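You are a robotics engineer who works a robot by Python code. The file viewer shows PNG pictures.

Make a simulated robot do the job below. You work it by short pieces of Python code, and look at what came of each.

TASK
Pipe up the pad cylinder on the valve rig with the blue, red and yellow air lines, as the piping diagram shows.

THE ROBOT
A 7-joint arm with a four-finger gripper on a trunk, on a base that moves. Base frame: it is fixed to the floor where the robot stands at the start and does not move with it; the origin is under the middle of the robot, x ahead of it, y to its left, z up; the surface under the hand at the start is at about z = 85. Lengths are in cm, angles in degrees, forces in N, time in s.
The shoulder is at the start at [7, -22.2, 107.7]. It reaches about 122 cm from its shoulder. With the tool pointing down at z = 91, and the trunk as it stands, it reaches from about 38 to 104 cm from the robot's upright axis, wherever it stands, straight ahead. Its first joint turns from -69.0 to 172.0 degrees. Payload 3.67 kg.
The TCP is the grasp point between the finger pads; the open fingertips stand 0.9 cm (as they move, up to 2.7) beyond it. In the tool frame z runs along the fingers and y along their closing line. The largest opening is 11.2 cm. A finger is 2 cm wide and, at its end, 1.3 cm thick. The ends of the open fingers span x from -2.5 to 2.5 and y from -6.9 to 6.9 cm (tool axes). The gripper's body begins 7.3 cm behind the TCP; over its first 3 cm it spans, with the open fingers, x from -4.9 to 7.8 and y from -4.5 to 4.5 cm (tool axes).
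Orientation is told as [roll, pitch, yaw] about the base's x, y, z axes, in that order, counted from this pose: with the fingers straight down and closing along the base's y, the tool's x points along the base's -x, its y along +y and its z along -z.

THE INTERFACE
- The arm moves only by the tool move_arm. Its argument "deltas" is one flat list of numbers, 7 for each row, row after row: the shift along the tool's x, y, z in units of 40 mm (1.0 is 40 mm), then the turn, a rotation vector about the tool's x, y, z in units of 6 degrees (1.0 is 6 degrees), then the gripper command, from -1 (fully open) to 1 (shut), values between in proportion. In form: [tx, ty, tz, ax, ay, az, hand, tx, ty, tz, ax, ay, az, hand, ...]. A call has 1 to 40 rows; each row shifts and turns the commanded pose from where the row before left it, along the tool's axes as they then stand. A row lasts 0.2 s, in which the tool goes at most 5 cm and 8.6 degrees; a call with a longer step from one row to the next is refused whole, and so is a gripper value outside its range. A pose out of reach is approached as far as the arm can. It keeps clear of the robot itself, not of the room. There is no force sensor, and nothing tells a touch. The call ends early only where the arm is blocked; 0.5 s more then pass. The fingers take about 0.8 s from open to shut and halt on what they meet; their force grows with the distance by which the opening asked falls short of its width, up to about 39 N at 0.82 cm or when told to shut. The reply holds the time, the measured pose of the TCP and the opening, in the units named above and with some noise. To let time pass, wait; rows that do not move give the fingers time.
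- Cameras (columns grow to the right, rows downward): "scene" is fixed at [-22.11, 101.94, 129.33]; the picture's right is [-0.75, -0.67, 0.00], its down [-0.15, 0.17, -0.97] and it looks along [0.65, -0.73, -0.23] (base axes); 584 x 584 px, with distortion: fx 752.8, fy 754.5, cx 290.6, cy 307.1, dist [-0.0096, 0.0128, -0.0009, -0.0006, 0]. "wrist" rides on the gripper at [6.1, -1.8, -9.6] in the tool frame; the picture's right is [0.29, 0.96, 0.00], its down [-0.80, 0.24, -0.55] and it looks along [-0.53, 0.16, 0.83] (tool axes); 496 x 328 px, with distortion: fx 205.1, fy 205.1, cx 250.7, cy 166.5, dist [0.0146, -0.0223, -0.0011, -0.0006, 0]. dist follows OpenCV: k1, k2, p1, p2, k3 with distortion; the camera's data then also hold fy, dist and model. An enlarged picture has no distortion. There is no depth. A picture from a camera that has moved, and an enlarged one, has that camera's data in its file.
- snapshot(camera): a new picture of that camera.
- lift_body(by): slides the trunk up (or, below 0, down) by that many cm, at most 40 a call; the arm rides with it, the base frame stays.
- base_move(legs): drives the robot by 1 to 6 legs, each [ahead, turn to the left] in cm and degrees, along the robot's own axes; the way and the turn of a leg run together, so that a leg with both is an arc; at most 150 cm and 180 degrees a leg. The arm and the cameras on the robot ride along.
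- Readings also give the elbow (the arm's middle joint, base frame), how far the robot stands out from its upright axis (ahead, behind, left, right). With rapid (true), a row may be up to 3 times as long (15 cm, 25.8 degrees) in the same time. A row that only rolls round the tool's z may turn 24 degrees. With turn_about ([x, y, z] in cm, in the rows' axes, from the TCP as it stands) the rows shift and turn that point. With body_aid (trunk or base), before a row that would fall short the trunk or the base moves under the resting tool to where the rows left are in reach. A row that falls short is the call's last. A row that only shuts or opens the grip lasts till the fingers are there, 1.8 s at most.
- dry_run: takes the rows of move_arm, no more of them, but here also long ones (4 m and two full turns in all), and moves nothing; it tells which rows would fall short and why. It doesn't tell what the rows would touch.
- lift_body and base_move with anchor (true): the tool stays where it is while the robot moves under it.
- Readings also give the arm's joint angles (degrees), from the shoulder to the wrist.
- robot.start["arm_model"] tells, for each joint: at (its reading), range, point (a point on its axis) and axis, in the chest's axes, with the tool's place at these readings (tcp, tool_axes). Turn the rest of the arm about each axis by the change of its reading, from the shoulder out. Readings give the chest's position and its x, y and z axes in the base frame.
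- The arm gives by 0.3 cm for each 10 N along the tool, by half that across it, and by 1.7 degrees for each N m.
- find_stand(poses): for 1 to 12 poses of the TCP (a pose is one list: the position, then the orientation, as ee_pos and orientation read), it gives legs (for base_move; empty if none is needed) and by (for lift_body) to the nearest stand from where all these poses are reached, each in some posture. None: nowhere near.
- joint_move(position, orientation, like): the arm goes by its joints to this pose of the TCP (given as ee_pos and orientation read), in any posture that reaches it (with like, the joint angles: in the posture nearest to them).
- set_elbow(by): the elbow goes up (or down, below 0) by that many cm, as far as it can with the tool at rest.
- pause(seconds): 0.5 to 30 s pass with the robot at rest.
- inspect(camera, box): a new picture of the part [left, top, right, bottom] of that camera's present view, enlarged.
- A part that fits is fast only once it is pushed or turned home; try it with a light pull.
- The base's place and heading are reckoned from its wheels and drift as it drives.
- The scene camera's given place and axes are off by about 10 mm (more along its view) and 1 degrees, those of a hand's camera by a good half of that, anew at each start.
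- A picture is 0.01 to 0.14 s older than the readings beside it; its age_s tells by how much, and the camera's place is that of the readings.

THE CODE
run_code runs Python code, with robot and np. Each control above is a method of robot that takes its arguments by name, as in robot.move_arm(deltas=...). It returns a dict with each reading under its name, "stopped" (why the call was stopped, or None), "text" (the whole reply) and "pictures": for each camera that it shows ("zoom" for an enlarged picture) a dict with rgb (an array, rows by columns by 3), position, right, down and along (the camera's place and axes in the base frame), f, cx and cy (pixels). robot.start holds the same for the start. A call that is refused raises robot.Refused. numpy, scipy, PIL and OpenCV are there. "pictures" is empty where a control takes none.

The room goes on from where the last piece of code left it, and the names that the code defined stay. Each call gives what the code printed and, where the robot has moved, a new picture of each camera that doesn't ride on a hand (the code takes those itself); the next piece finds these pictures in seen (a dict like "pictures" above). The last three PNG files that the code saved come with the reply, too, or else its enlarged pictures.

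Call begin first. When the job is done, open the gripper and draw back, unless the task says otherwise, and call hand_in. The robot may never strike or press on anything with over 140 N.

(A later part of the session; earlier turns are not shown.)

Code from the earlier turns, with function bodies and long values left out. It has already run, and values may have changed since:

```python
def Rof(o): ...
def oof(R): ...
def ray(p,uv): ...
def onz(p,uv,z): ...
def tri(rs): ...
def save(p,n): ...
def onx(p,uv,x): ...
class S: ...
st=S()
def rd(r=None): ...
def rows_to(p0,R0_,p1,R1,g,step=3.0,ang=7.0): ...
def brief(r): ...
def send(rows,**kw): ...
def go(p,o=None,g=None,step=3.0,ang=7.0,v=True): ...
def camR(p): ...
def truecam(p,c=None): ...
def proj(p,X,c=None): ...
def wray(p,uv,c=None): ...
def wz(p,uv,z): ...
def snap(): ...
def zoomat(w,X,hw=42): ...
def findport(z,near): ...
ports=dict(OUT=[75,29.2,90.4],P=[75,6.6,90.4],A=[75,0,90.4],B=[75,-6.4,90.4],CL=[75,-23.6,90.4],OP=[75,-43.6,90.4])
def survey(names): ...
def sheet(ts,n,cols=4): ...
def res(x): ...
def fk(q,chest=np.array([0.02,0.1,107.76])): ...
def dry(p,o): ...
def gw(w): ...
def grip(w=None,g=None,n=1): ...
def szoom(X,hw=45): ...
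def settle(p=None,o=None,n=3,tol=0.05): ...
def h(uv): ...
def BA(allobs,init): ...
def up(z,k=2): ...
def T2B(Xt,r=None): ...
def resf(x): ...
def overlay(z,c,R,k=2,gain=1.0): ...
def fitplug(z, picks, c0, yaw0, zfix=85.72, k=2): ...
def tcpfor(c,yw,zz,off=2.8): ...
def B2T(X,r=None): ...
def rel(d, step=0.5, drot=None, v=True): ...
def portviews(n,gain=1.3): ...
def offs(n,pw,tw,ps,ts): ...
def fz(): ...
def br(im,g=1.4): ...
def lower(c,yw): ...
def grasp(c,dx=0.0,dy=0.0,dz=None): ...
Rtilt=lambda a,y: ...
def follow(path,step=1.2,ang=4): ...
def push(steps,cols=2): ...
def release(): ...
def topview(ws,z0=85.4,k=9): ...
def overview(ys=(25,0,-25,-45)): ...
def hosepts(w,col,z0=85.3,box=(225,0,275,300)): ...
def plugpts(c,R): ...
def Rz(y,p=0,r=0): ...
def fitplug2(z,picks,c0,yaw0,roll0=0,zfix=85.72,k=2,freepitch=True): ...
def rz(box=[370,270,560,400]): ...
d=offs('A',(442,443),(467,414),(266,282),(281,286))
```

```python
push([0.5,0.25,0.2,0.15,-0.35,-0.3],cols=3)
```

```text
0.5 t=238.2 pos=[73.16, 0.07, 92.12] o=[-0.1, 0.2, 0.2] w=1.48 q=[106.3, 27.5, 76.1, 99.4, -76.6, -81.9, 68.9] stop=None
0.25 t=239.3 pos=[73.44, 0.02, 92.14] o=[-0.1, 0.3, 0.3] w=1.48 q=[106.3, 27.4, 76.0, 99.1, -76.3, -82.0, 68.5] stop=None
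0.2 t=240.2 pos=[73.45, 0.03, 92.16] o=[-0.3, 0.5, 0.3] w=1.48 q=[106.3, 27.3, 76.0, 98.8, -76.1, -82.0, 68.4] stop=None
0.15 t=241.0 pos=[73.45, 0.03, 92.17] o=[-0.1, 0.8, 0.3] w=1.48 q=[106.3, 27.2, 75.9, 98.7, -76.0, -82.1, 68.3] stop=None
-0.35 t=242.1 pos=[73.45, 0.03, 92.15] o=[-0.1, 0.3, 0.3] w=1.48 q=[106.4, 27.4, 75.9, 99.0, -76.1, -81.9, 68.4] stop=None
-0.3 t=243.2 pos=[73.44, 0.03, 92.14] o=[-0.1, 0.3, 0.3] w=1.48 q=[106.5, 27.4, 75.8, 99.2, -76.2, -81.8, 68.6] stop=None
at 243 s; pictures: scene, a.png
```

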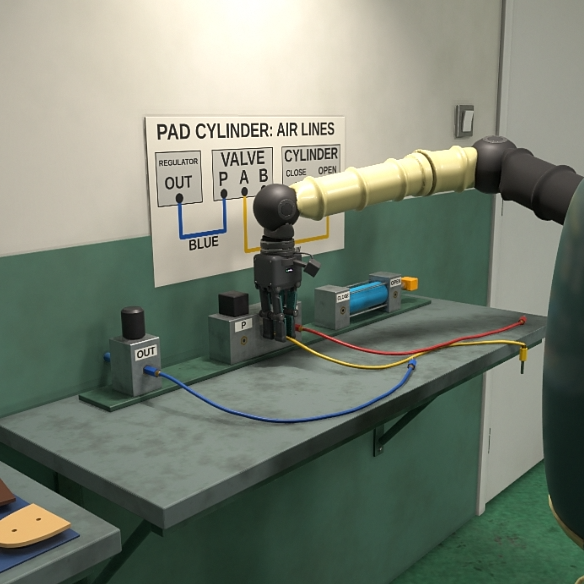

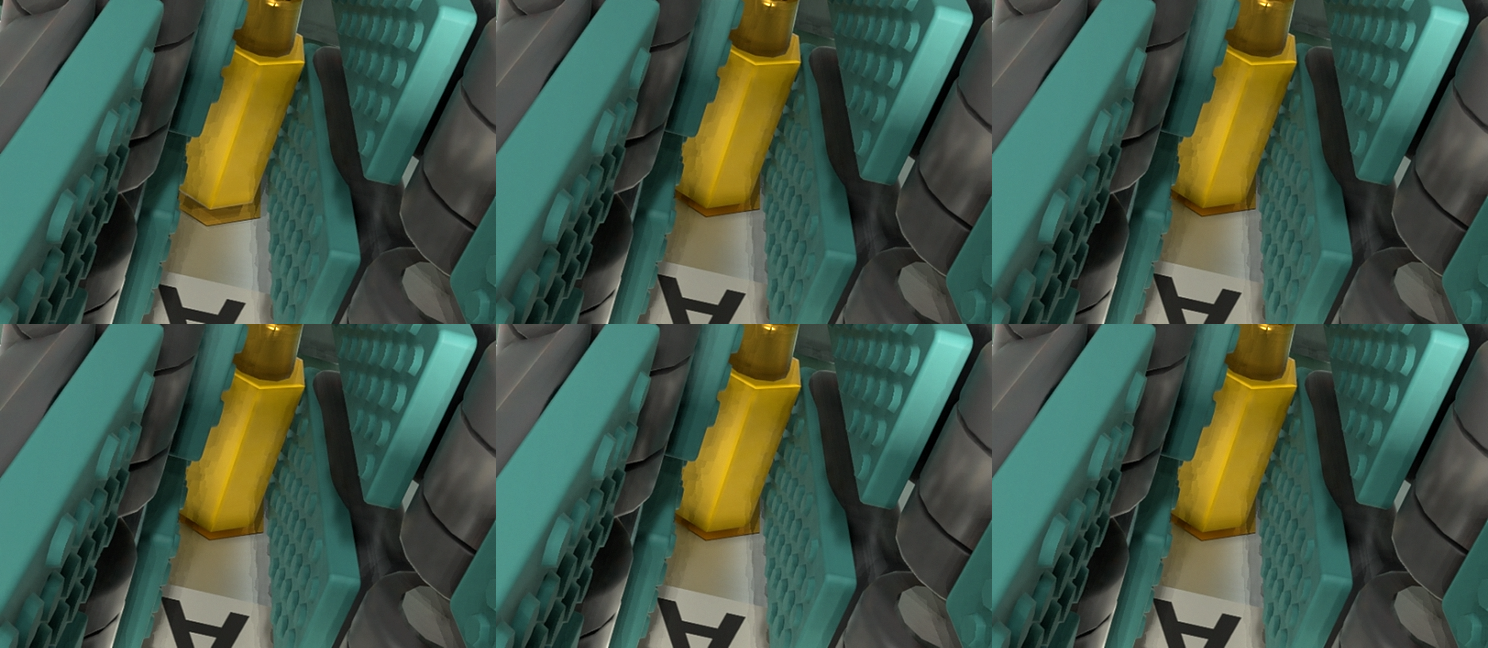

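```python
release();save(szoom(ports['A']+[0,-3,0],32),'b.png')
def overview(ps):
    ws=[]
    for p in ps:
        go(p,[0,0,0],g=-1,step=4,v=False);rd();ws.append(snap())
    save(topview(ws),'a.png');return ws
go([64,0,110],[0,0,0],v=False)
ws=overview([[62,5,112],[50,5,112],[50,-20,112],[50,-45,112],[62,-45,112],[62,-20,112]])
```

```text
t=244.5 pos=[73.68, 0.05, 92.16] o=[-0.1, 0.0, 0.3] w=3.24 q=[106.6, 27.4, 75.7, 99.0, -76.5, -81.6, 68.5] stop=None
t=247.1 pos=[72.8, 0.07, 99.01] o=[-0.1, -0.1, 0.3] w=3.24 q=[110.7, 27.7, 78.3, 98.9, -72.3, -85.7, 68.2] stop=None
at 261 s; pictures: scene, b.png, a.png
```

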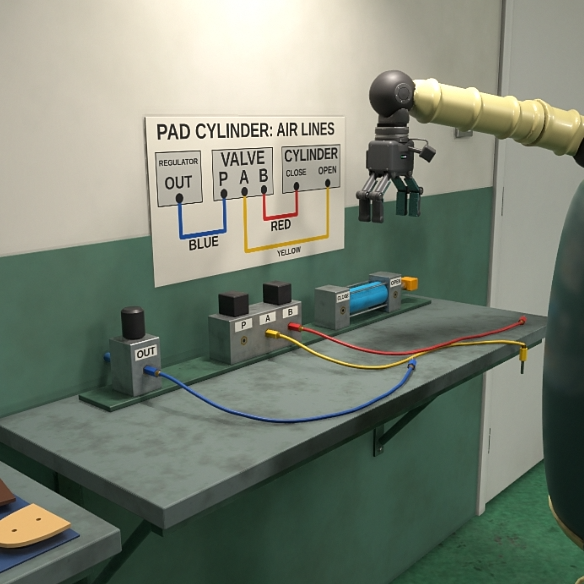

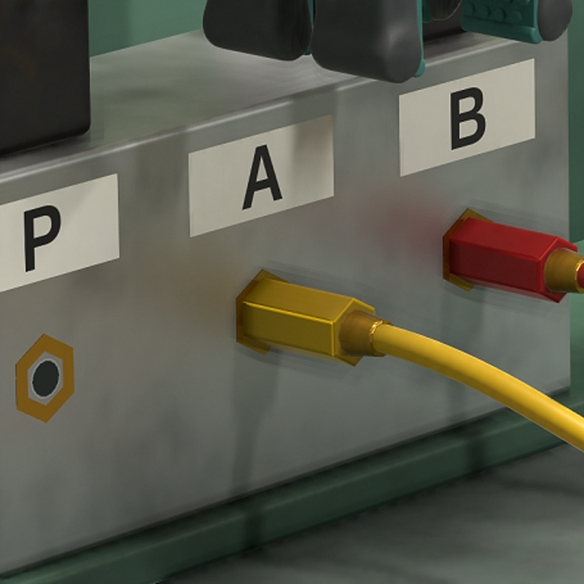

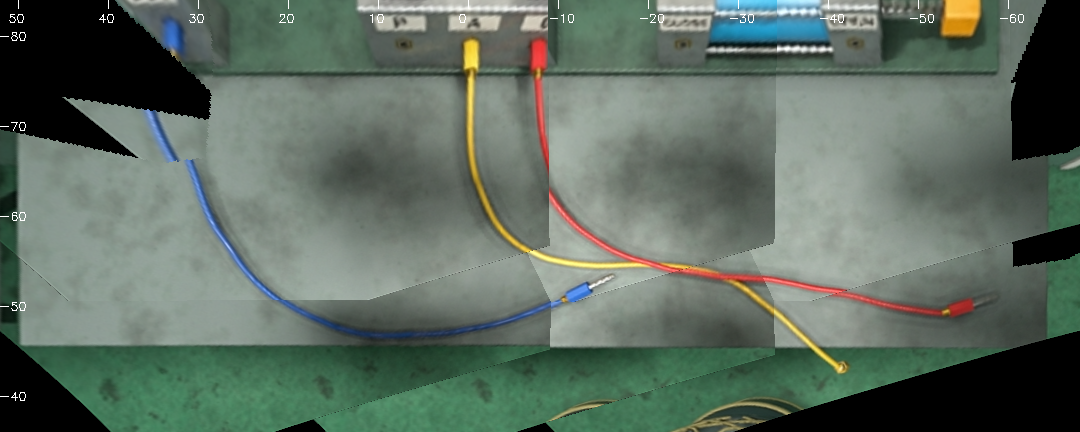

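```python
go([52,-12,104],[0,0,-45],g=gw(4.5))
go([50.9,-10.9,95],[0,0,-63]);rd();w=snap();save(w,'b.png')
z=zoomat(w,[52.2,-13.4,85.7],55);save(br(up(z),1.3),'a.png')
```

```text
t=262.9 pos=[51.73, -11.81, 104.02] o=[0.0, 0.2, -45.1] w=4.54 q=[121.6, 47.9, 79.6, 129.4, -65.2, -87.3, 124.0] stop=None
t=264.3 pos=[51.03, -10.73, 95.16] o=[-0.3, -0.1, -63.1] w=4.54 q=[117.9, 46.2, 72.9, 133.2, -73.4, -80.1, 145.7] stop=None
at 265 s; pictures: scene, b.png, a.png
```

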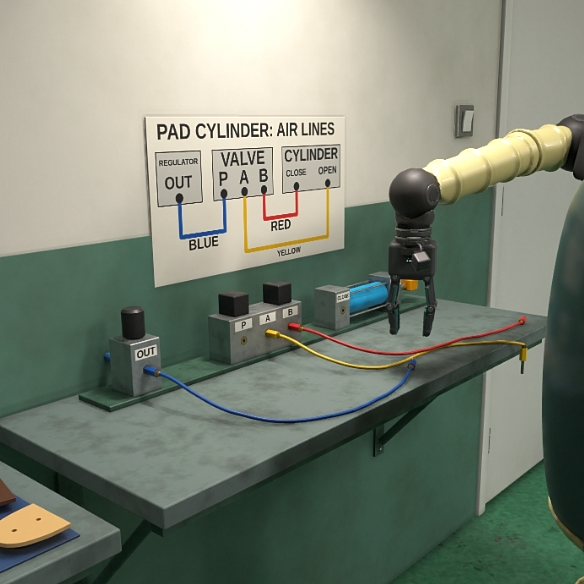

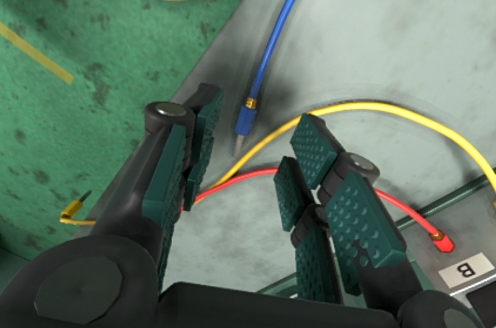

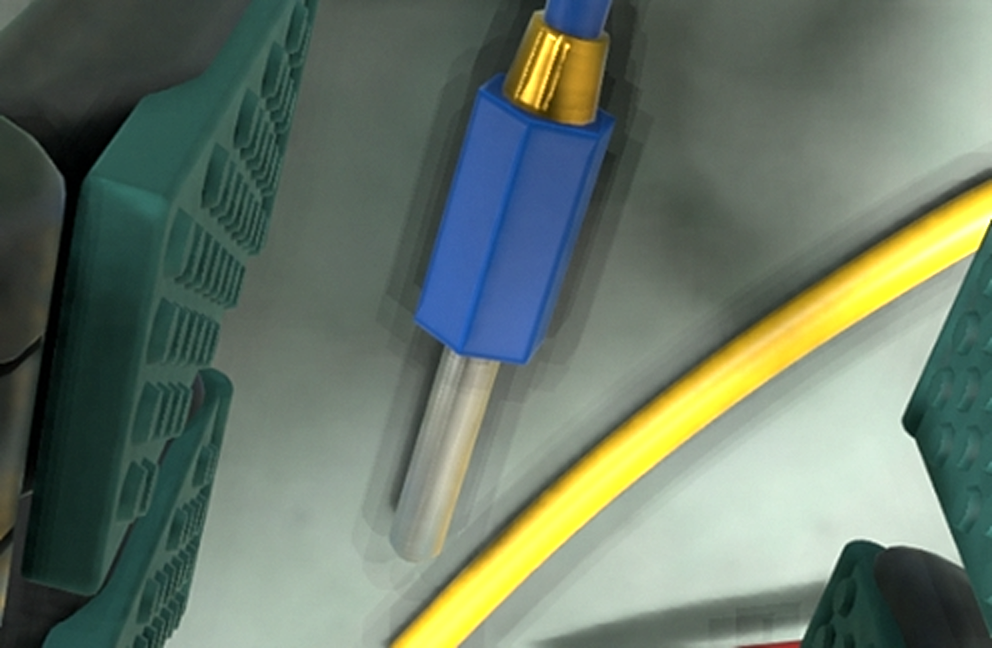

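```python
pk=dict(F0=(461,356),F5=(526,364),F1=(416,321),R0=(530,122),R5=(598,136),R1=(480,90),R4=(615,117),R2=(501,73))
c,yw,ro=fitplug2(z,pk,[52.2,-13.4],-63,15)
for uv in [(600,480),(700,395),(800,325),(900,255)]:
    X=wz(z,h(uv),85.3);print(X,(X-c)@Rz(yw))
def lower(c,yw,ro=0,wd=3.3,zz=89.0):
    go(tcpfor(c,yw,91),[0,0,yw],g=gw(wd),step=1.5,v=False);go(tcpfor(c,yw,zz),[0,0,yw],step=1.0);rd();w=snap()
    z=zoomat(w,c+[0,0,0.3],60);save(overlay(z,c,Rz(yw,0,ro),gain=1.5),'a.png');return z
z=lower(c,yw,ro,2.3)
```

```text
fit x,y,yaw,z,roll,pitch [ 52.177 -13.558 -63.275  85.709  14.483  -0.47 ] res [-0.198 -0.094  0.395  0.752 -0.35   0.161 -0.382 -0.031  0.788 -0.039
 -0.47  -0.352  0.751  0.14  -0.537 -0.357 -0.352 -0.157]
[ 54.519 -14.142  85.3  ] [ 1.575  1.829 -0.409]
[ 54.576 -12.596  85.3  ] [ 0.22   2.575 -0.409]
[ 54.759 -11.257  85.3  ] [-0.893  3.341 -0.409]
[54.935 -9.98  85.3  ] [-1.955  4.072 -0.409]
t=266.7 pos=[50.95, -11.3, 89.15] o=[0.3, 0.1, -63.1] w=2.34 q=[113.4, 46.5, 69.5, 134.9, -80.9, -76.6, 147.6] stop=None
at 267 s; pictures: scene, a.png
```

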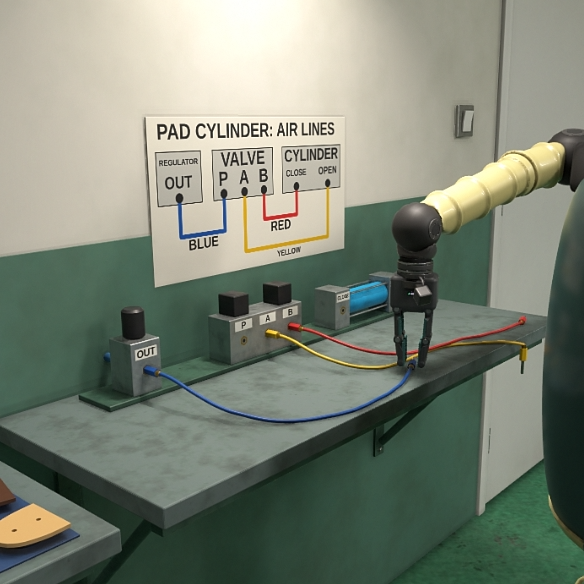

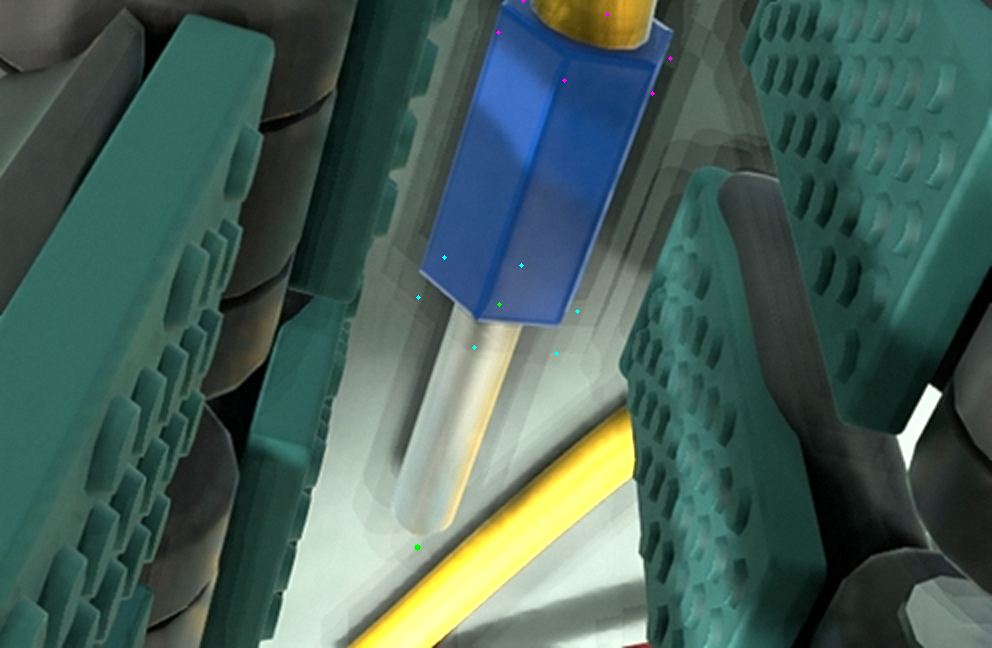

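```python
pk=dict(F0=(477,321),F5=(559,326),F1=(420,271),R0=(567,52),R5=(655,63),R1=(502,6),R4=(673,29))
def fine(z,pk,c,yw,ro):
    c,yw,ro=fitplug2(z,pk,c,yw,ro)
    o,R=truecam(z);t=B2T(c);print('front in tool',t,'yaw err',yw-st.last['orientation'][2]);return c,yw,ro,t
c,yw,ro,t=fine(z,pk,c,yw,ro)
rel(st.R@np.array([t[0]+2.85,t[1]-0.12,0]))
grasp(c,dz=-(t[2]-2.15))
rel([0,0,4],step=1.0)
```

```text
fit x,y,yaw,z,roll,pitch [ 52.01  -13.348 -63.195  85.697  13.569  -1.136] res [ 0.062  0.4    0.248  0.527 -0.502  0.27  -0.012  0.196  0.77   0.583
 -0.967 -1.219  0.392 -0.459 -0.768 -0.379]
front in tool [-2.347  0.013  3.453] yaw err -0.0950520505634671
t=267.8 pos=[50.63, -10.91, 89.25] o=[0.3, 0.0, -63.1] w=2.34 q=[113.5, 46.0, 69.5, 135.2, -80.9, -76.4, 148.3] stop=None
t=268.9 pos=[50.59, -10.85, 87.8] o=[0.3, 0.1, -63.1] w=2.34 q=[112.7, 45.8, 68.4, 135.3, -82.4, -75.4, 148.6] stop=None
t=270.2 pos=[50.51, -10.9, 87.86] o=[0.3, 0.1, -63.1] w=1.78 q=[112.8, 45.8, 68.4, 135.3, -82.3, -75.4, 148.6] stop=None
t=271.3 pos=[50.53, -10.94, 87.84] o=[0.3, 0.1, -63.1] w=1.52 q=[112.8, 45.9, 68.4, 135.3, -82.4, -75.4, 148.6] stop=None
t=273.1 pos=[50.54, -10.82, 91.76] o=[0.3, 0.1, -63.1] w=1.52 q=[115.1, 46.5, 71.2, 134.9, -78.0, -77.9, 147.4] stop=None
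at 273 s; pictures: scene, b.png, a.png
```

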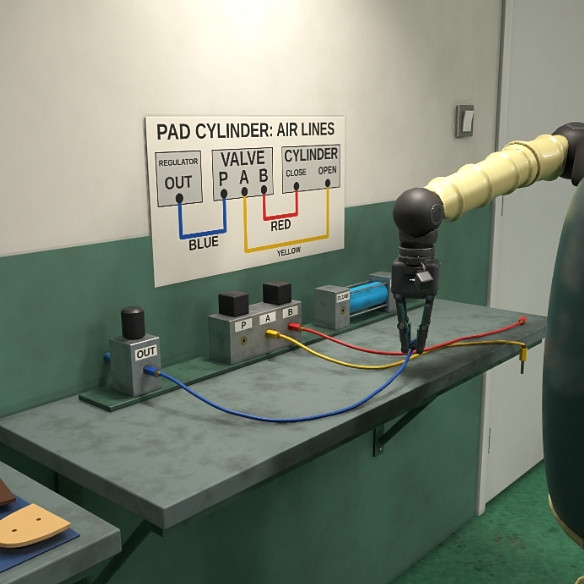

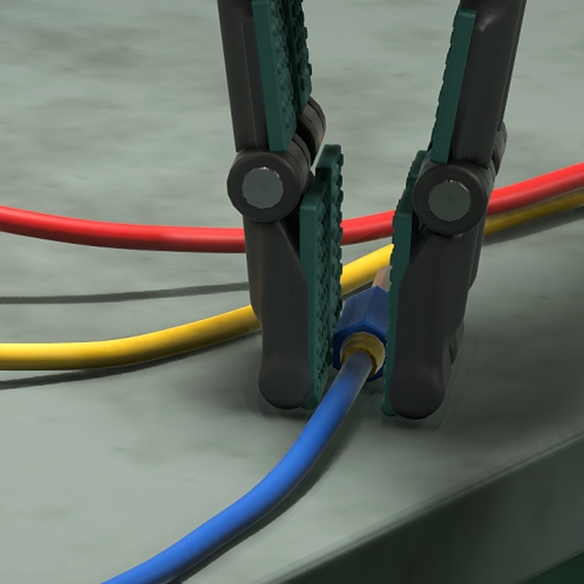

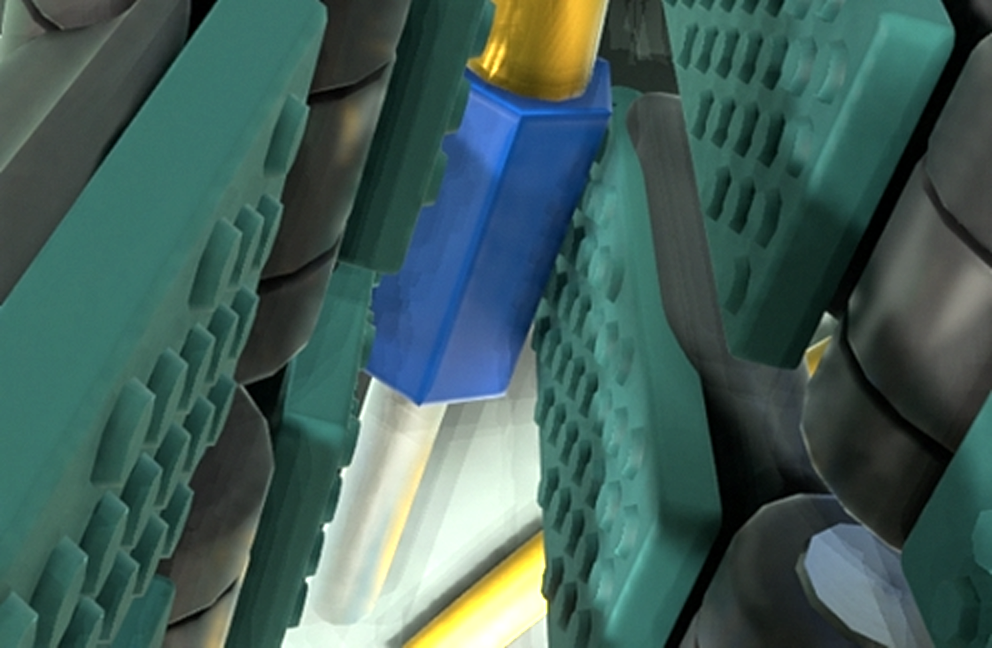

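```python
follow([([51,-10.5,95],[0,0,-62]),([58,-4,95],[0,0,-42]),([64,4,94.5],[0,0,-15]),([66,6.6,94],[0,0,0]),([67,6.6,92.3],[0,0,0])])
go([67,6.6,92.25],[0,0,0]);rd()
rel([2.1,0.0,0.0]);portviews('P');
```

```text
t=278.6 pos=[66.88, 6.45, 92.29] o=[0.1, 0.0, 0.2] w=1.52 q=[106.1, 23.6, 78.6, 105.2, -77.1, -81.6, 79.1] stop=None
t=279.1 pos=[67.07, 6.63, 92.22] o=[0.1, 0.0, 0.2] w=1.52 q=[106.1, 23.4, 78.6, 104.9, -77.0, -81.5, 79.0] stop=None
t=281.1 pos=[69.15, 6.64, 92.44] o=[0.3, -0.1, -0.4] w=1.52 q=[105.9, 22.8, 78.4, 101.8, -76.7, -81.9, 77.0] stop=None
port wrist None pred [461.79 443.65] port scene (array([254.613, 286.092]), array([255.87 , 286.426]))
at 282 s; pictures: scene, a.png, b.png
```

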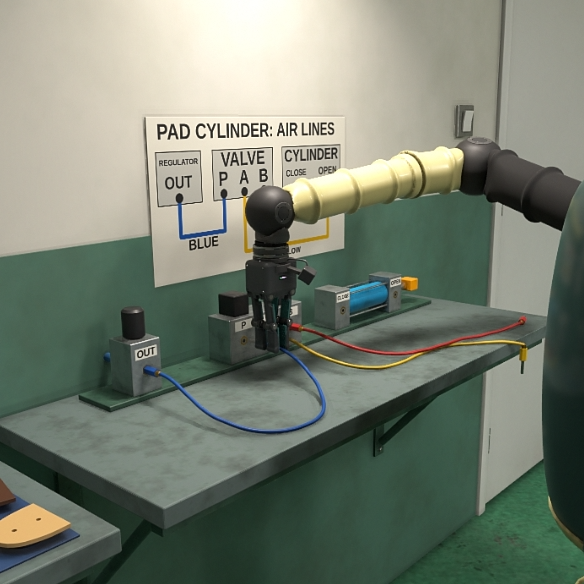

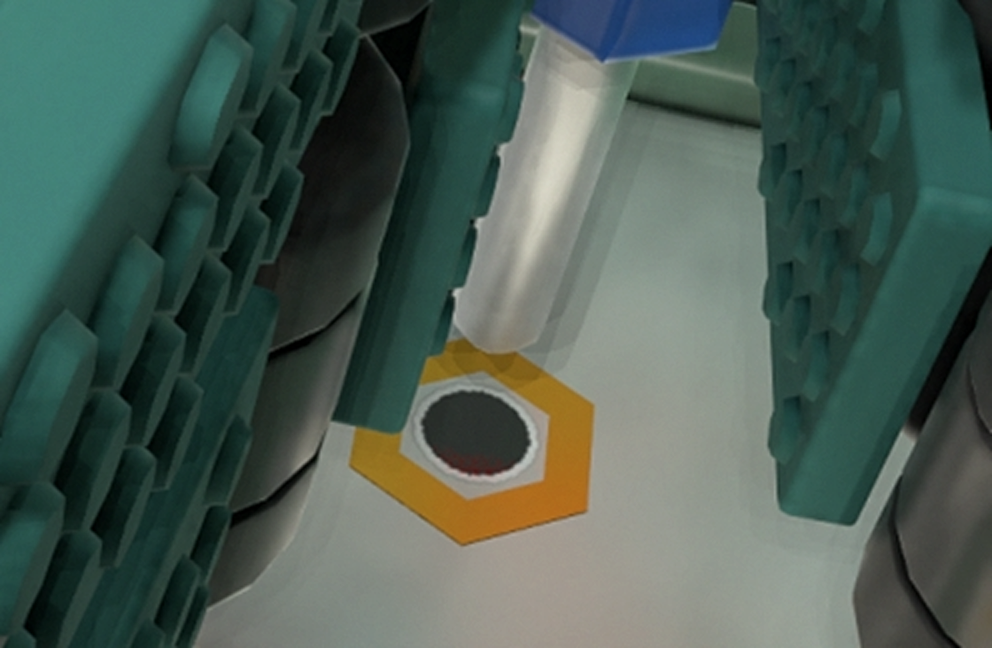

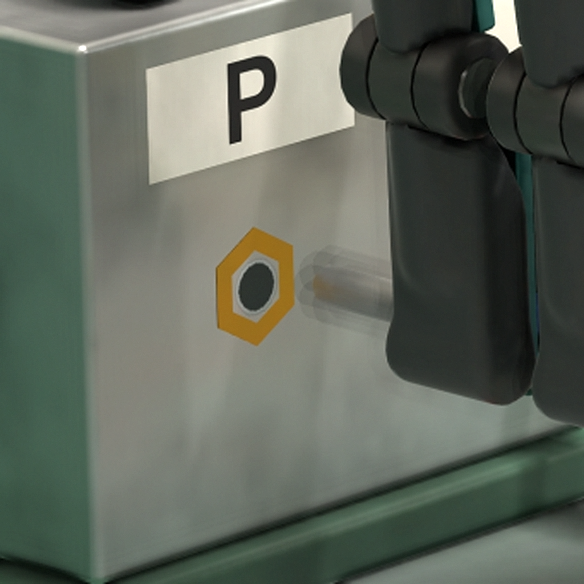

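```python
d=offs('P',(473,437),(499,335),(255,286),(317,288))
rel([-d[0]-0.35,-d[1],-d[2]]);portviews('P');
```

```text
tip-port [-1.246 -0.087  0.206] miss [0.026 0.026]
line y,z [-0.075  0.197]
t=282.3 pos=[69.9, 6.49, 91.98] o=[0.2, 0.0, -0.5] w=1.52 q=[105.8, 22.5, 78.1, 100.8, -76.7, -81.7, 76.2] stop=None
port wrist None pred [458.579 452.775] port scene None
at 283 s; pictures: scene, a.png, b.png
```

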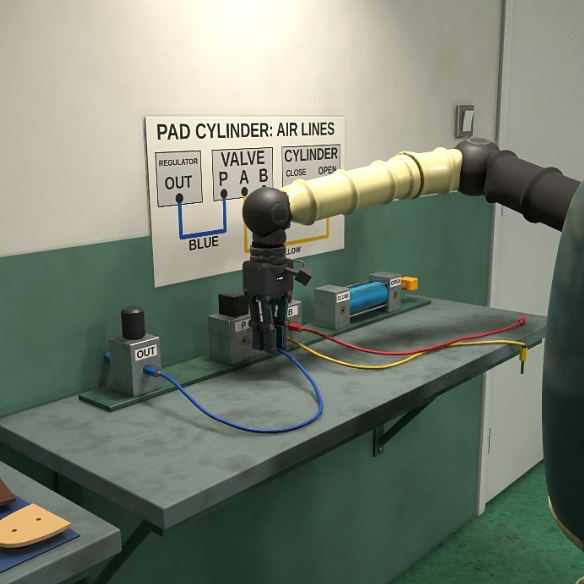

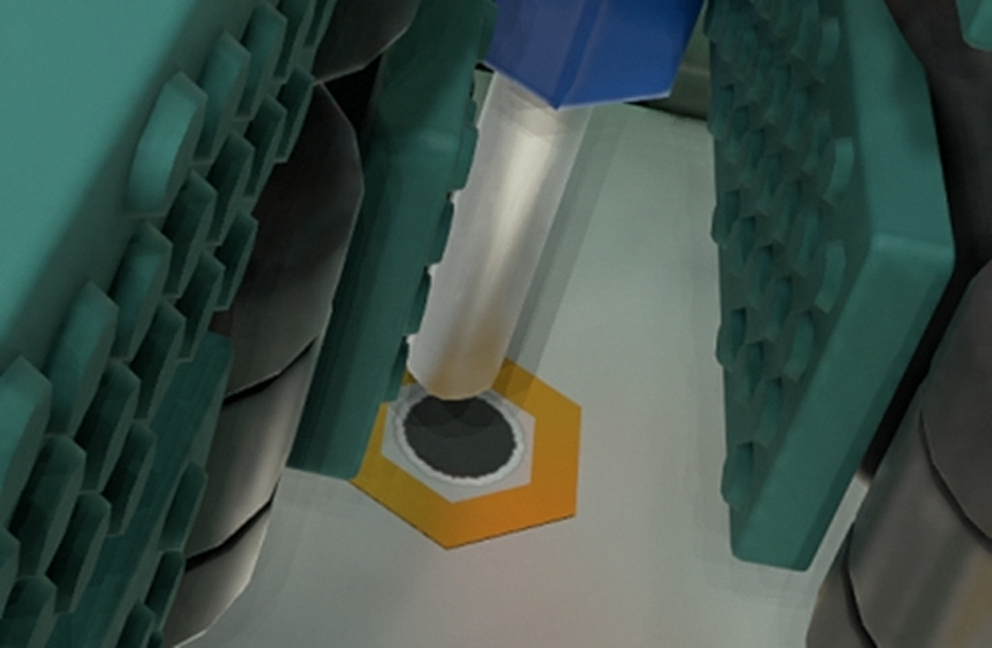

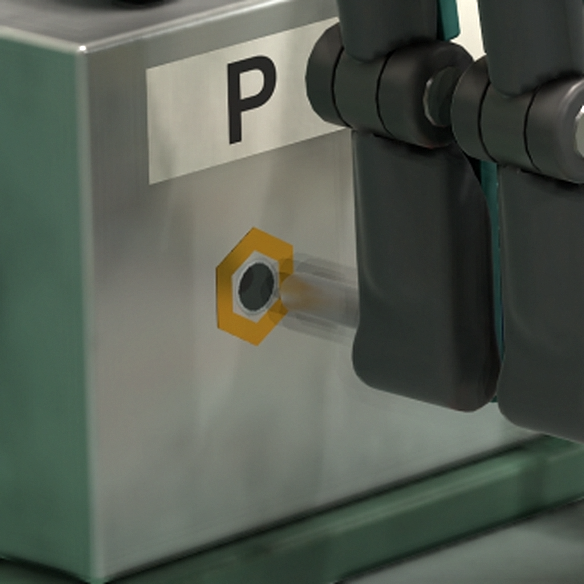

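```python
d=offs('P',(457,440),(453,381),(255,286),(286,296))
rel([-d[0]-0.25,-d[1],-d[2]]);portviews('P');
```

```text
tip-port [-0.495 -0.15  -0.074] miss [0.033 0.033]
line y,z [-0.134 -0.086]
t=283.3 pos=[70.31, 6.78, 92.13] o=[0.2, 0.0, -0.4] w=1.52 q=[105.8, 22.2, 78.0, 100.1, -76.5, -81.7, 75.9] stop=None
port wrist None pred [459.316 458.639] port scene None
at 284 s; pictures: scene, a.png, b.png
```

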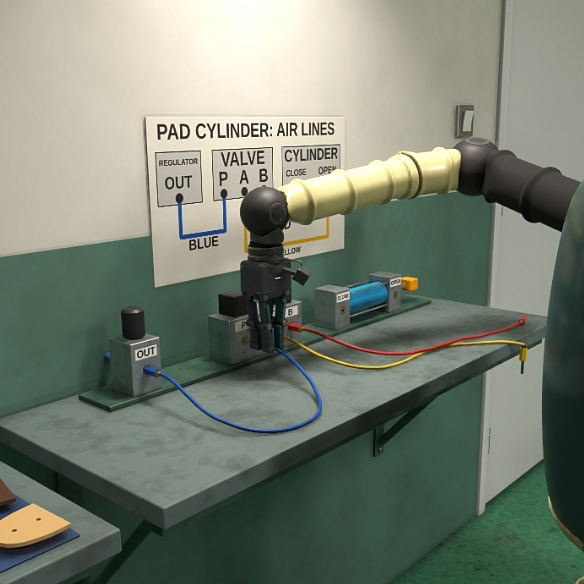

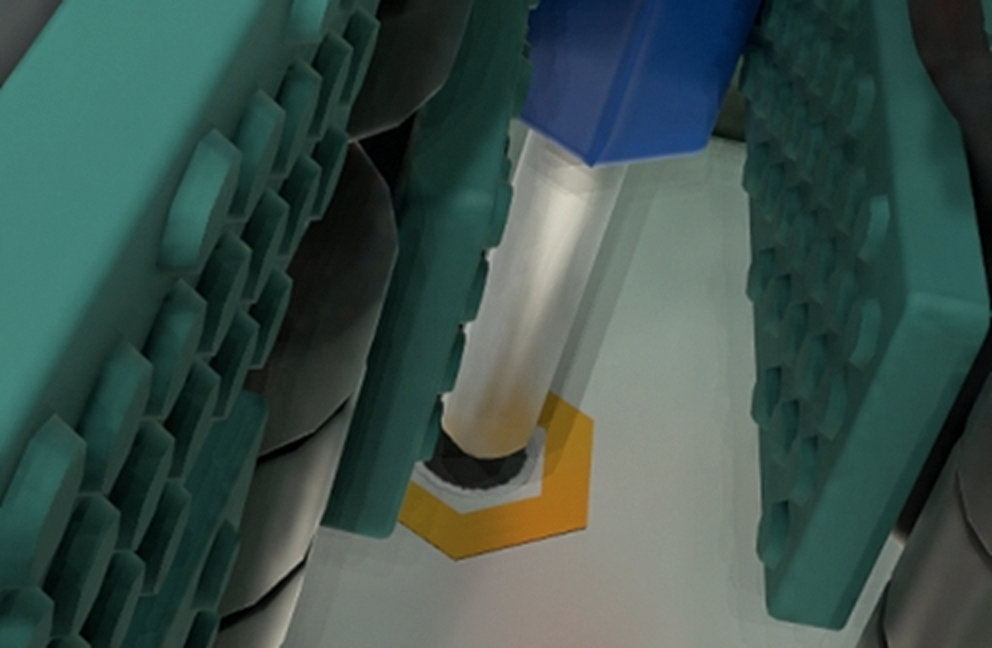

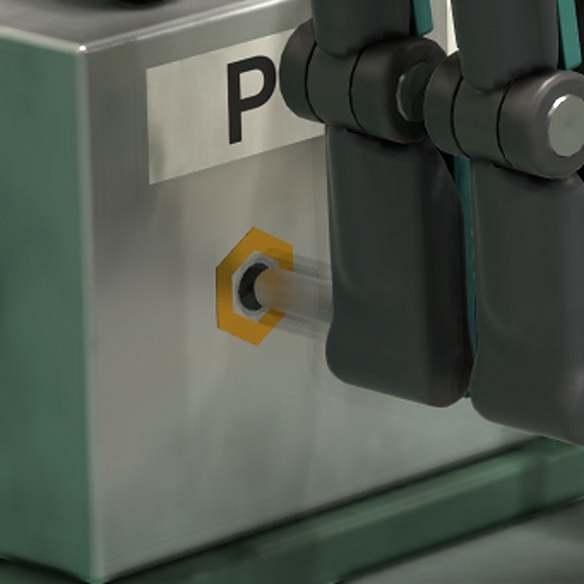

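```python
d=offs('P',(472,451),(487,440),(255,286),(261,288))
rel([0,-d[1]*0.8,-d[2]*0.8])
push([0.6,1.0,0.6,0.6])
```

```text
tip-port [-0.175  0.059  0.026] miss [0.017 0.017]
line y,z [0.068 0.02 ]
t=284.1 pos=[70.31, 6.74, 92.12] o=[0.2, -0.1, -0.4] w=1.52 q=[105.8, 22.2, 78.0, 100.2, -76.6, -81.7, 75.9] stop=None
0.6 t=285.6 pos=[70.85, 6.65, 92.24] o=[0.1, 0.1, -0.3] w=1.49 q=[105.8, 22.1, 77.9, 99.4, -76.4, -81.7, 75.1] stop=None
1.0 t=287.1 pos=[71.65, 6.8, 92.02] o=[0.2, 0.3, -0.2] w=1.49 q=[105.3, 21.8, 78.3, 98.0, -76.3, -82.3, 74.1] stop=None
0.6 t=288.4 pos=[72.34, 6.61, 92.2] o=[0.2, 0.2, -0.3] w=1.49 q=[105.4, 21.5, 78.0, 97.0, -76.1, -82.2, 73.3] stop=None
0.6 t=289.8 pos=[72.82, 6.66, 92.16] o=[0.1, 0.5, -0.2] w=1.49 q=[105.4, 21.3, 77.9, 96.1, -75.8, -82.4, 72.5] stop=None
at 290 s; pictures: scene, a.png
```

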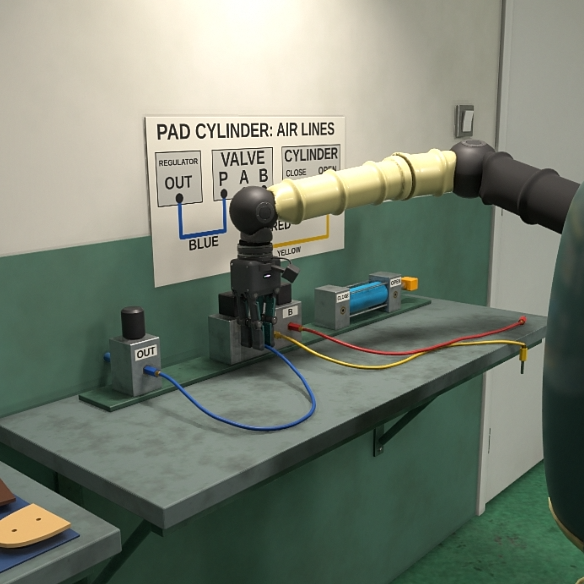

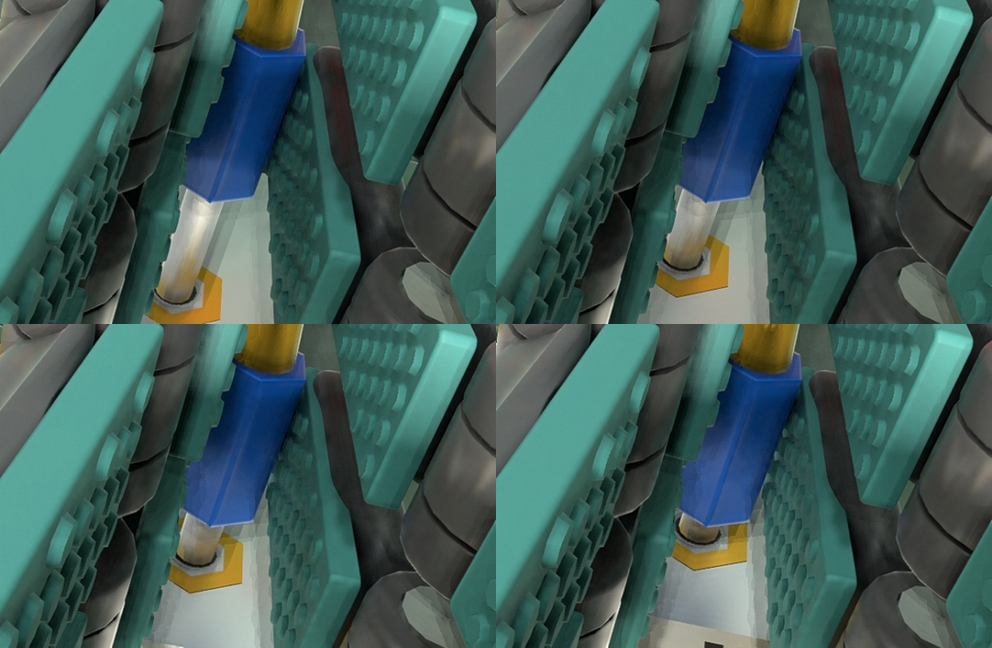

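```python
push([0.6,0.25,0.2,0.15,-0.35,-0.3],cols=3)
```

```text
0.6 t=291.3 pos=[73.37, 6.77, 92.07] o=[0.0, 0.5, -0.2] w=1.49 q=[104.5, 21.1, 78.4, 95.2, -76.4, -82.9, 72.0] stop=None
0.25 t=292.2 pos=[73.45, 6.75, 92.24] o=[0.0, 0.5, -0.2] w=1.49 q=[104.5, 21.0, 78.3, 95.0, -76.4, -82.9, 71.8] stop=None
0.2 t=293.2 pos=[73.46, 6.76, 92.26] o=[0.0, 0.9, -0.2] w=1.49 q=[104.5, 20.9, 78.2, 94.7, -76.2, -83.0, 71.7] stop=None
0.15 t=294.3 pos=[73.46, 6.76, 92.27] o=[-0.1, 1.0, -0.2] w=1.49 q=[104.5, 20.8, 78.2, 94.6, -76.0, -83.1, 71.6] stop=None
-0.35 t=295.4 pos=[73.45, 6.75, 92.25] o=[0.1, 0.8, -0.2] w=1.49 q=[104.7, 21.0, 78.1, 94.9, -76.2, -82.8, 71.7] stop=None
-0.3 t=296.5 pos=[73.45, 6.74, 92.24] o=[0.1, 0.5, -0.1] w=1.49 q=[104.8, 21.1, 78.1, 95.2, -76.3, -82.6, 71.9] stop=None
at 297 s; pictures: scene, a.png
```

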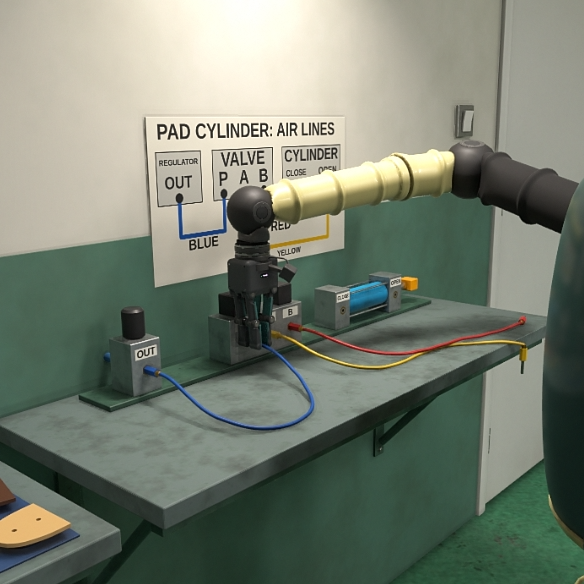

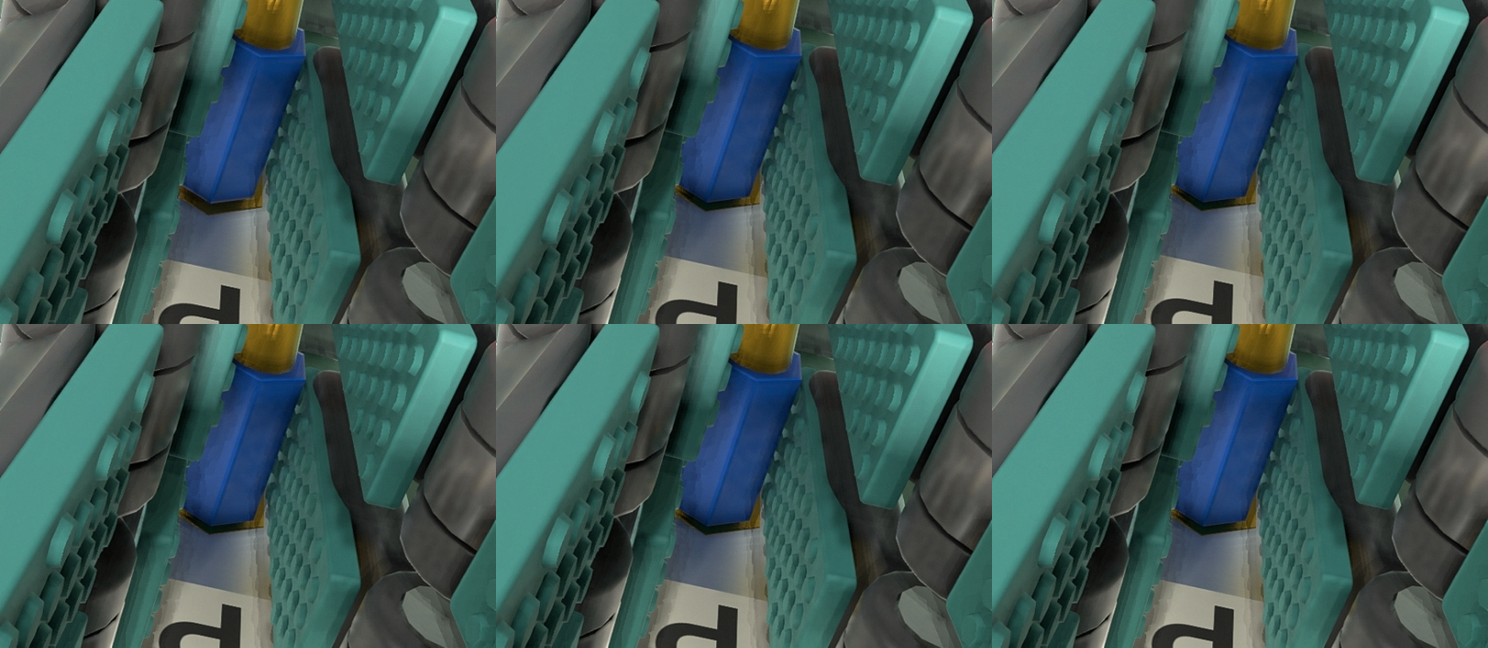

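```python
push([-0.25,-0.25]);
rel([0.15,0,0],step=0.2)
release();save(szoom(ports['A']+[0,1,0],38),'b.png')
```

```text
-0.25 t=297.5 pos=[73.43, 6.74, 92.21] o=[0.0, 0.1, -0.1] w=1.49 q=[104.9, 21.2, 78.0, 95.5, -76.6, -82.2, 72.2] stop=None
-0.25 t=298.4 pos=[73.42, 6.74, 92.19] o=[0.2, -0.2, -0.2] w=1.49 q=[105.0, 21.2, 77.9, 95.7, -76.8, -82.1, 72.4] stop=None
t=298.8 pos=[73.42, 6.74, 92.19] o=[0.2, -0.2, -0.2] w=1.49 q=[105.0, 21.2, 77.9, 95.7, -76.7, -82.1, 72.3] stop=None
t=300.2 pos=[73.46, 6.71, 92.29] o=[0.1, 0.0, -0.2] w=3.22 q=[105.0, 21.2, 77.9, 95.4, -76.4, -82.2, 72.1] stop=None
t=303.0 pos=[72.38, 6.63, 99.22] o=[0.1, 0.0, -0.2] w=3.22 q=[109.1, 21.4, 80.7, 95.3, -72.3, -86.4, 72.1] stop=None
at 303 s; pictures: scene, a.png, b.png
```

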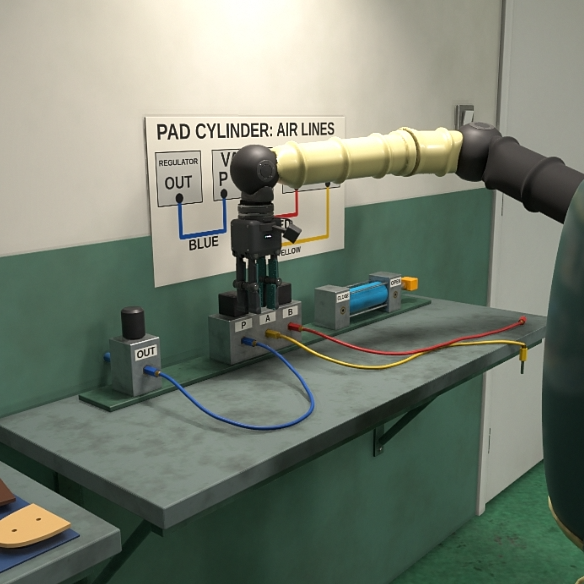

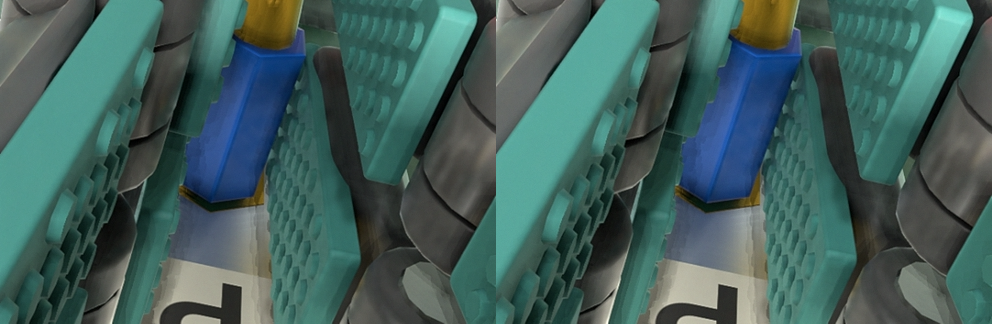

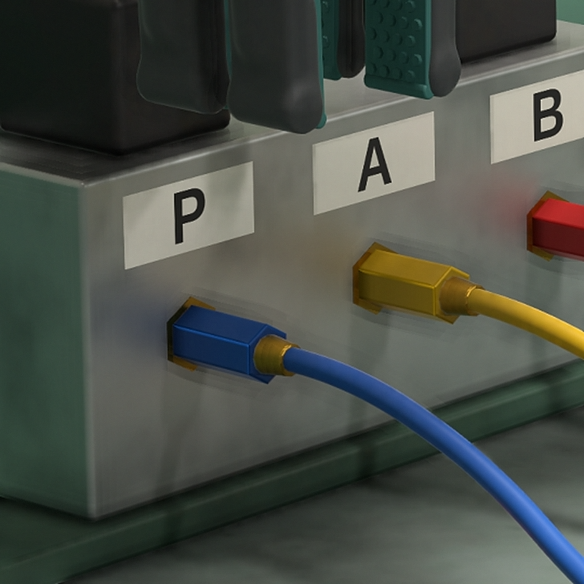

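```python
go([64,3,106],[0,0,0],g=gw(4.5))
go([50,-50,105],[0,0,-65],step=4)
go([49.5,-53.2,95],[0,0,-73]);rd();w=snap();save(w,'b.png')
z=zoomat(w,[50.3,-56,85.7],55);save(br(up(z),1.3),'a.png')
```

```text
t=304.2 pos=[63.89, 3.07, 105.93] o=[-0.1, -0.5, -0.2] w=4.51 q=[114.8, 27.8, 84.1, 106.9, -67.9, -89.4, 78.1] stop=None
t=307.6 pos=[50.37, -49.82, 104.99] o=[-0.4, 0.2, -64.7] w=4.51 q=[128.9, 87.3, 74.8, 121.9, -75.2, -109.4, 101.5] stop=None
t=309.0 pos=[49.22, -53.47, 94.91] o=[0.0, -0.1, -73.3] w=4.51 q=[124.7, 94.3, 69.0, 124.1, -84.4, -102.8, 104.2] stop=None
at 310 s; pictures: scene, b.png, a.png
```

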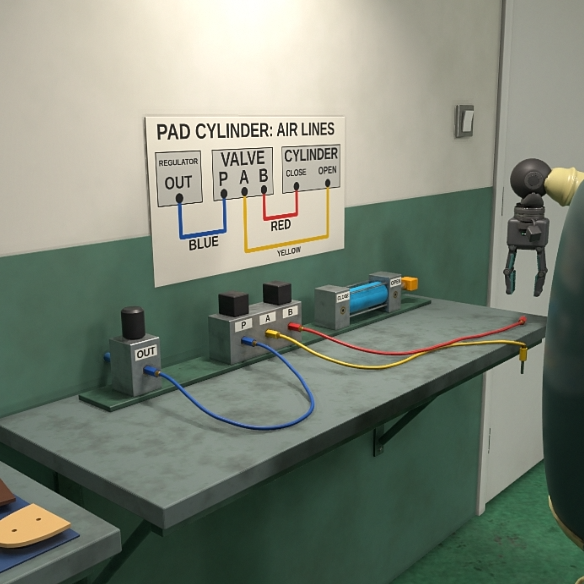

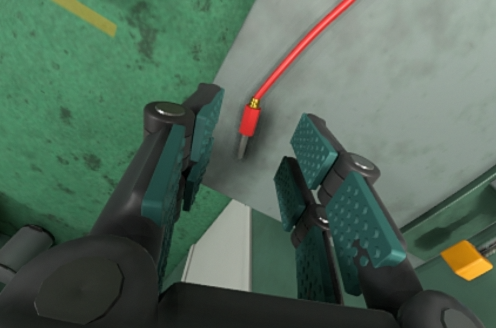

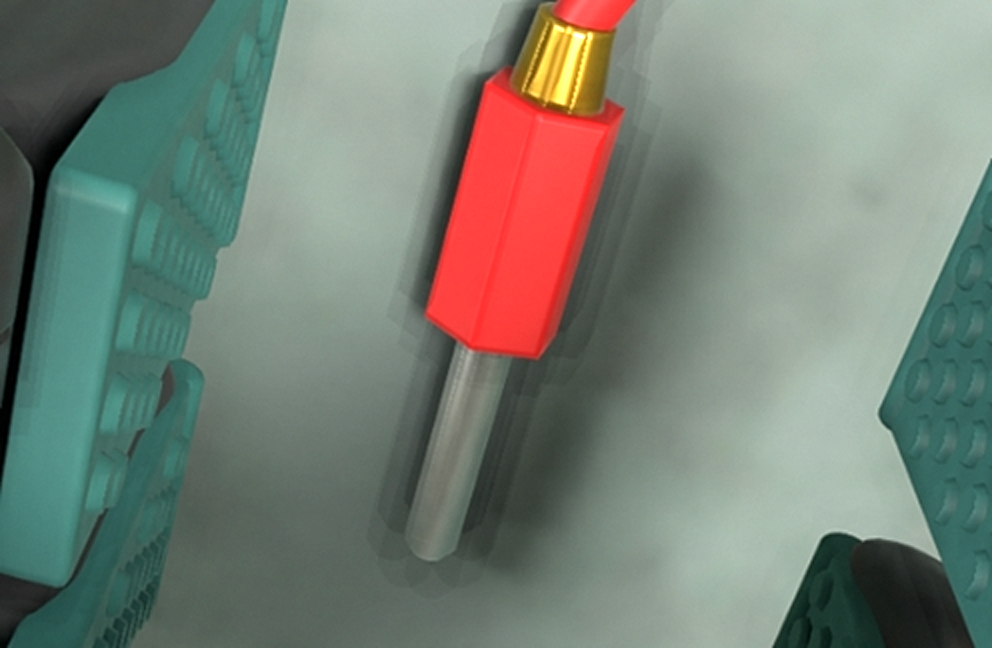

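```python
pk=dict(F0=(472,350),F5=(538,359),F1=(426,316),R0=(538,112),R5=(609,127),R1=(486,84),R4=(625,107),R2=(508,66))
c,yw,ro=fitplug2(z,pk,[50.3,-56],-73,15)
z=lower(c,yw,ro,3.0)
```

```text
fit x,y,yaw,z,roll,pitch [ 50.306 -56.046 -72.129  85.723  15.267   0.069] res [ 0.037 -0.171  0.156 -0.259  0.116  0.222 -0.085  0.728 -0.364 -0.329
  0.562 -0.779 -0.151  0.607 -0.259 -0.061  0.093  0.023]
t=311.5 pos=[49.32, -53.47, 89.1] o=[0.0, 0.1, -71.9] w=3.01 q=[121.5, 95.3, 64.7, 124.9, -88.7, -96.7, 102.3] stop=None
at 312 s; pictures: scene, a.png
```

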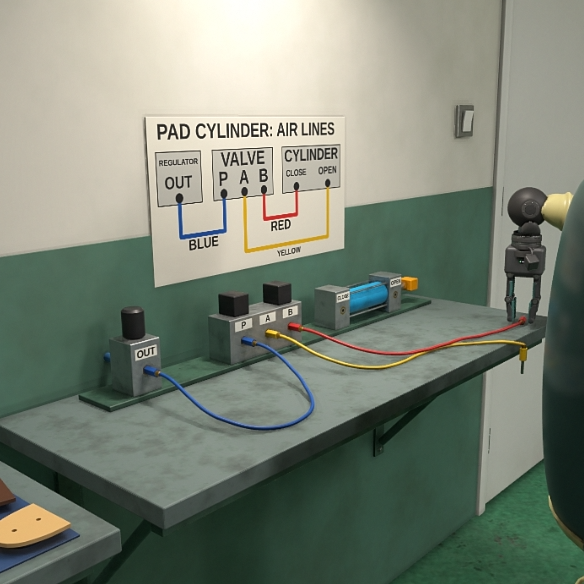

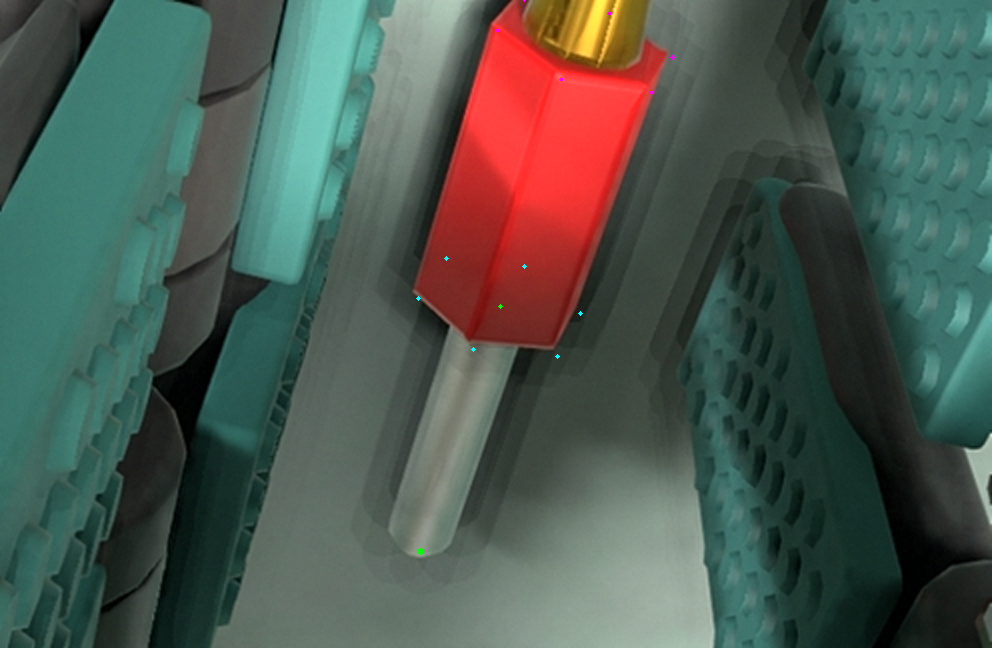

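```python
pk=dict(F0=(470,343),F5=(553,349),F1=(414,291),R0=(556,70),R5=(647,84),R1=(492,24),R4=(668,52))
c,yw,ro,t=fine(z,pk,c,yw,ro)
rel(st.R@np.array([t[0]+2.85,t[1]-0.12,0]))
grasp(c,dz=-(t[2]-2.15))
rel([0,0,4],step=1.0)
```

```text
fit x,y,yaw,z,roll,pitch [ 50.254 -56.019 -72.037  85.711  15.653   0.141] res [-0.296 -0.255  0.097  0.414  0.003  0.528 -0.036  0.456 -0.013  0.286
  0.09  -0.64   0.148 -0.679 -0.294  0.047]
front in tool [-2.719  0.095  3.404] yaw err -0.13729115169300599
t=312.4 pos=[49.3, -53.21, 89.03] o=[0.0, 0.1, -71.9] w=3.01 q=[121.6, 95.4, 64.8, 125.1, -88.7, -96.9, 102.4] stop=None
t=313.4 pos=[49.55, -53.36, 87.72] o=[-0.1, 0.0, -71.9] w=3.01 q=[122.3, 95.6, 61.8, 125.1, -90.2, -95.0, 102.3] stop=None
t=314.6 pos=[49.56, -53.35, 87.69] o=[0.1, -0.1, -72.4] w=1.81 q=[122.3, 95.6, 61.8, 125.2, -90.2, -95.0, 102.7] stop=None
t=316.1 pos=[49.45, -53.18, 87.76] o=[0.1, -0.1, -72.4] w=1.47 q=[122.3, 95.6, 61.8, 125.2, -90.2, -94.9, 102.8] stop=None
t=319.2 pos=[49.54, -53.14, 91.81] o=[0.1, 0.0, -72.4] w=1.47 q=[124.7, 95.0, 64.5, 124.9, -87.1, -99.0, 103.2] stop=None
at 319 s; pictures: scene, b.png, a.png
```

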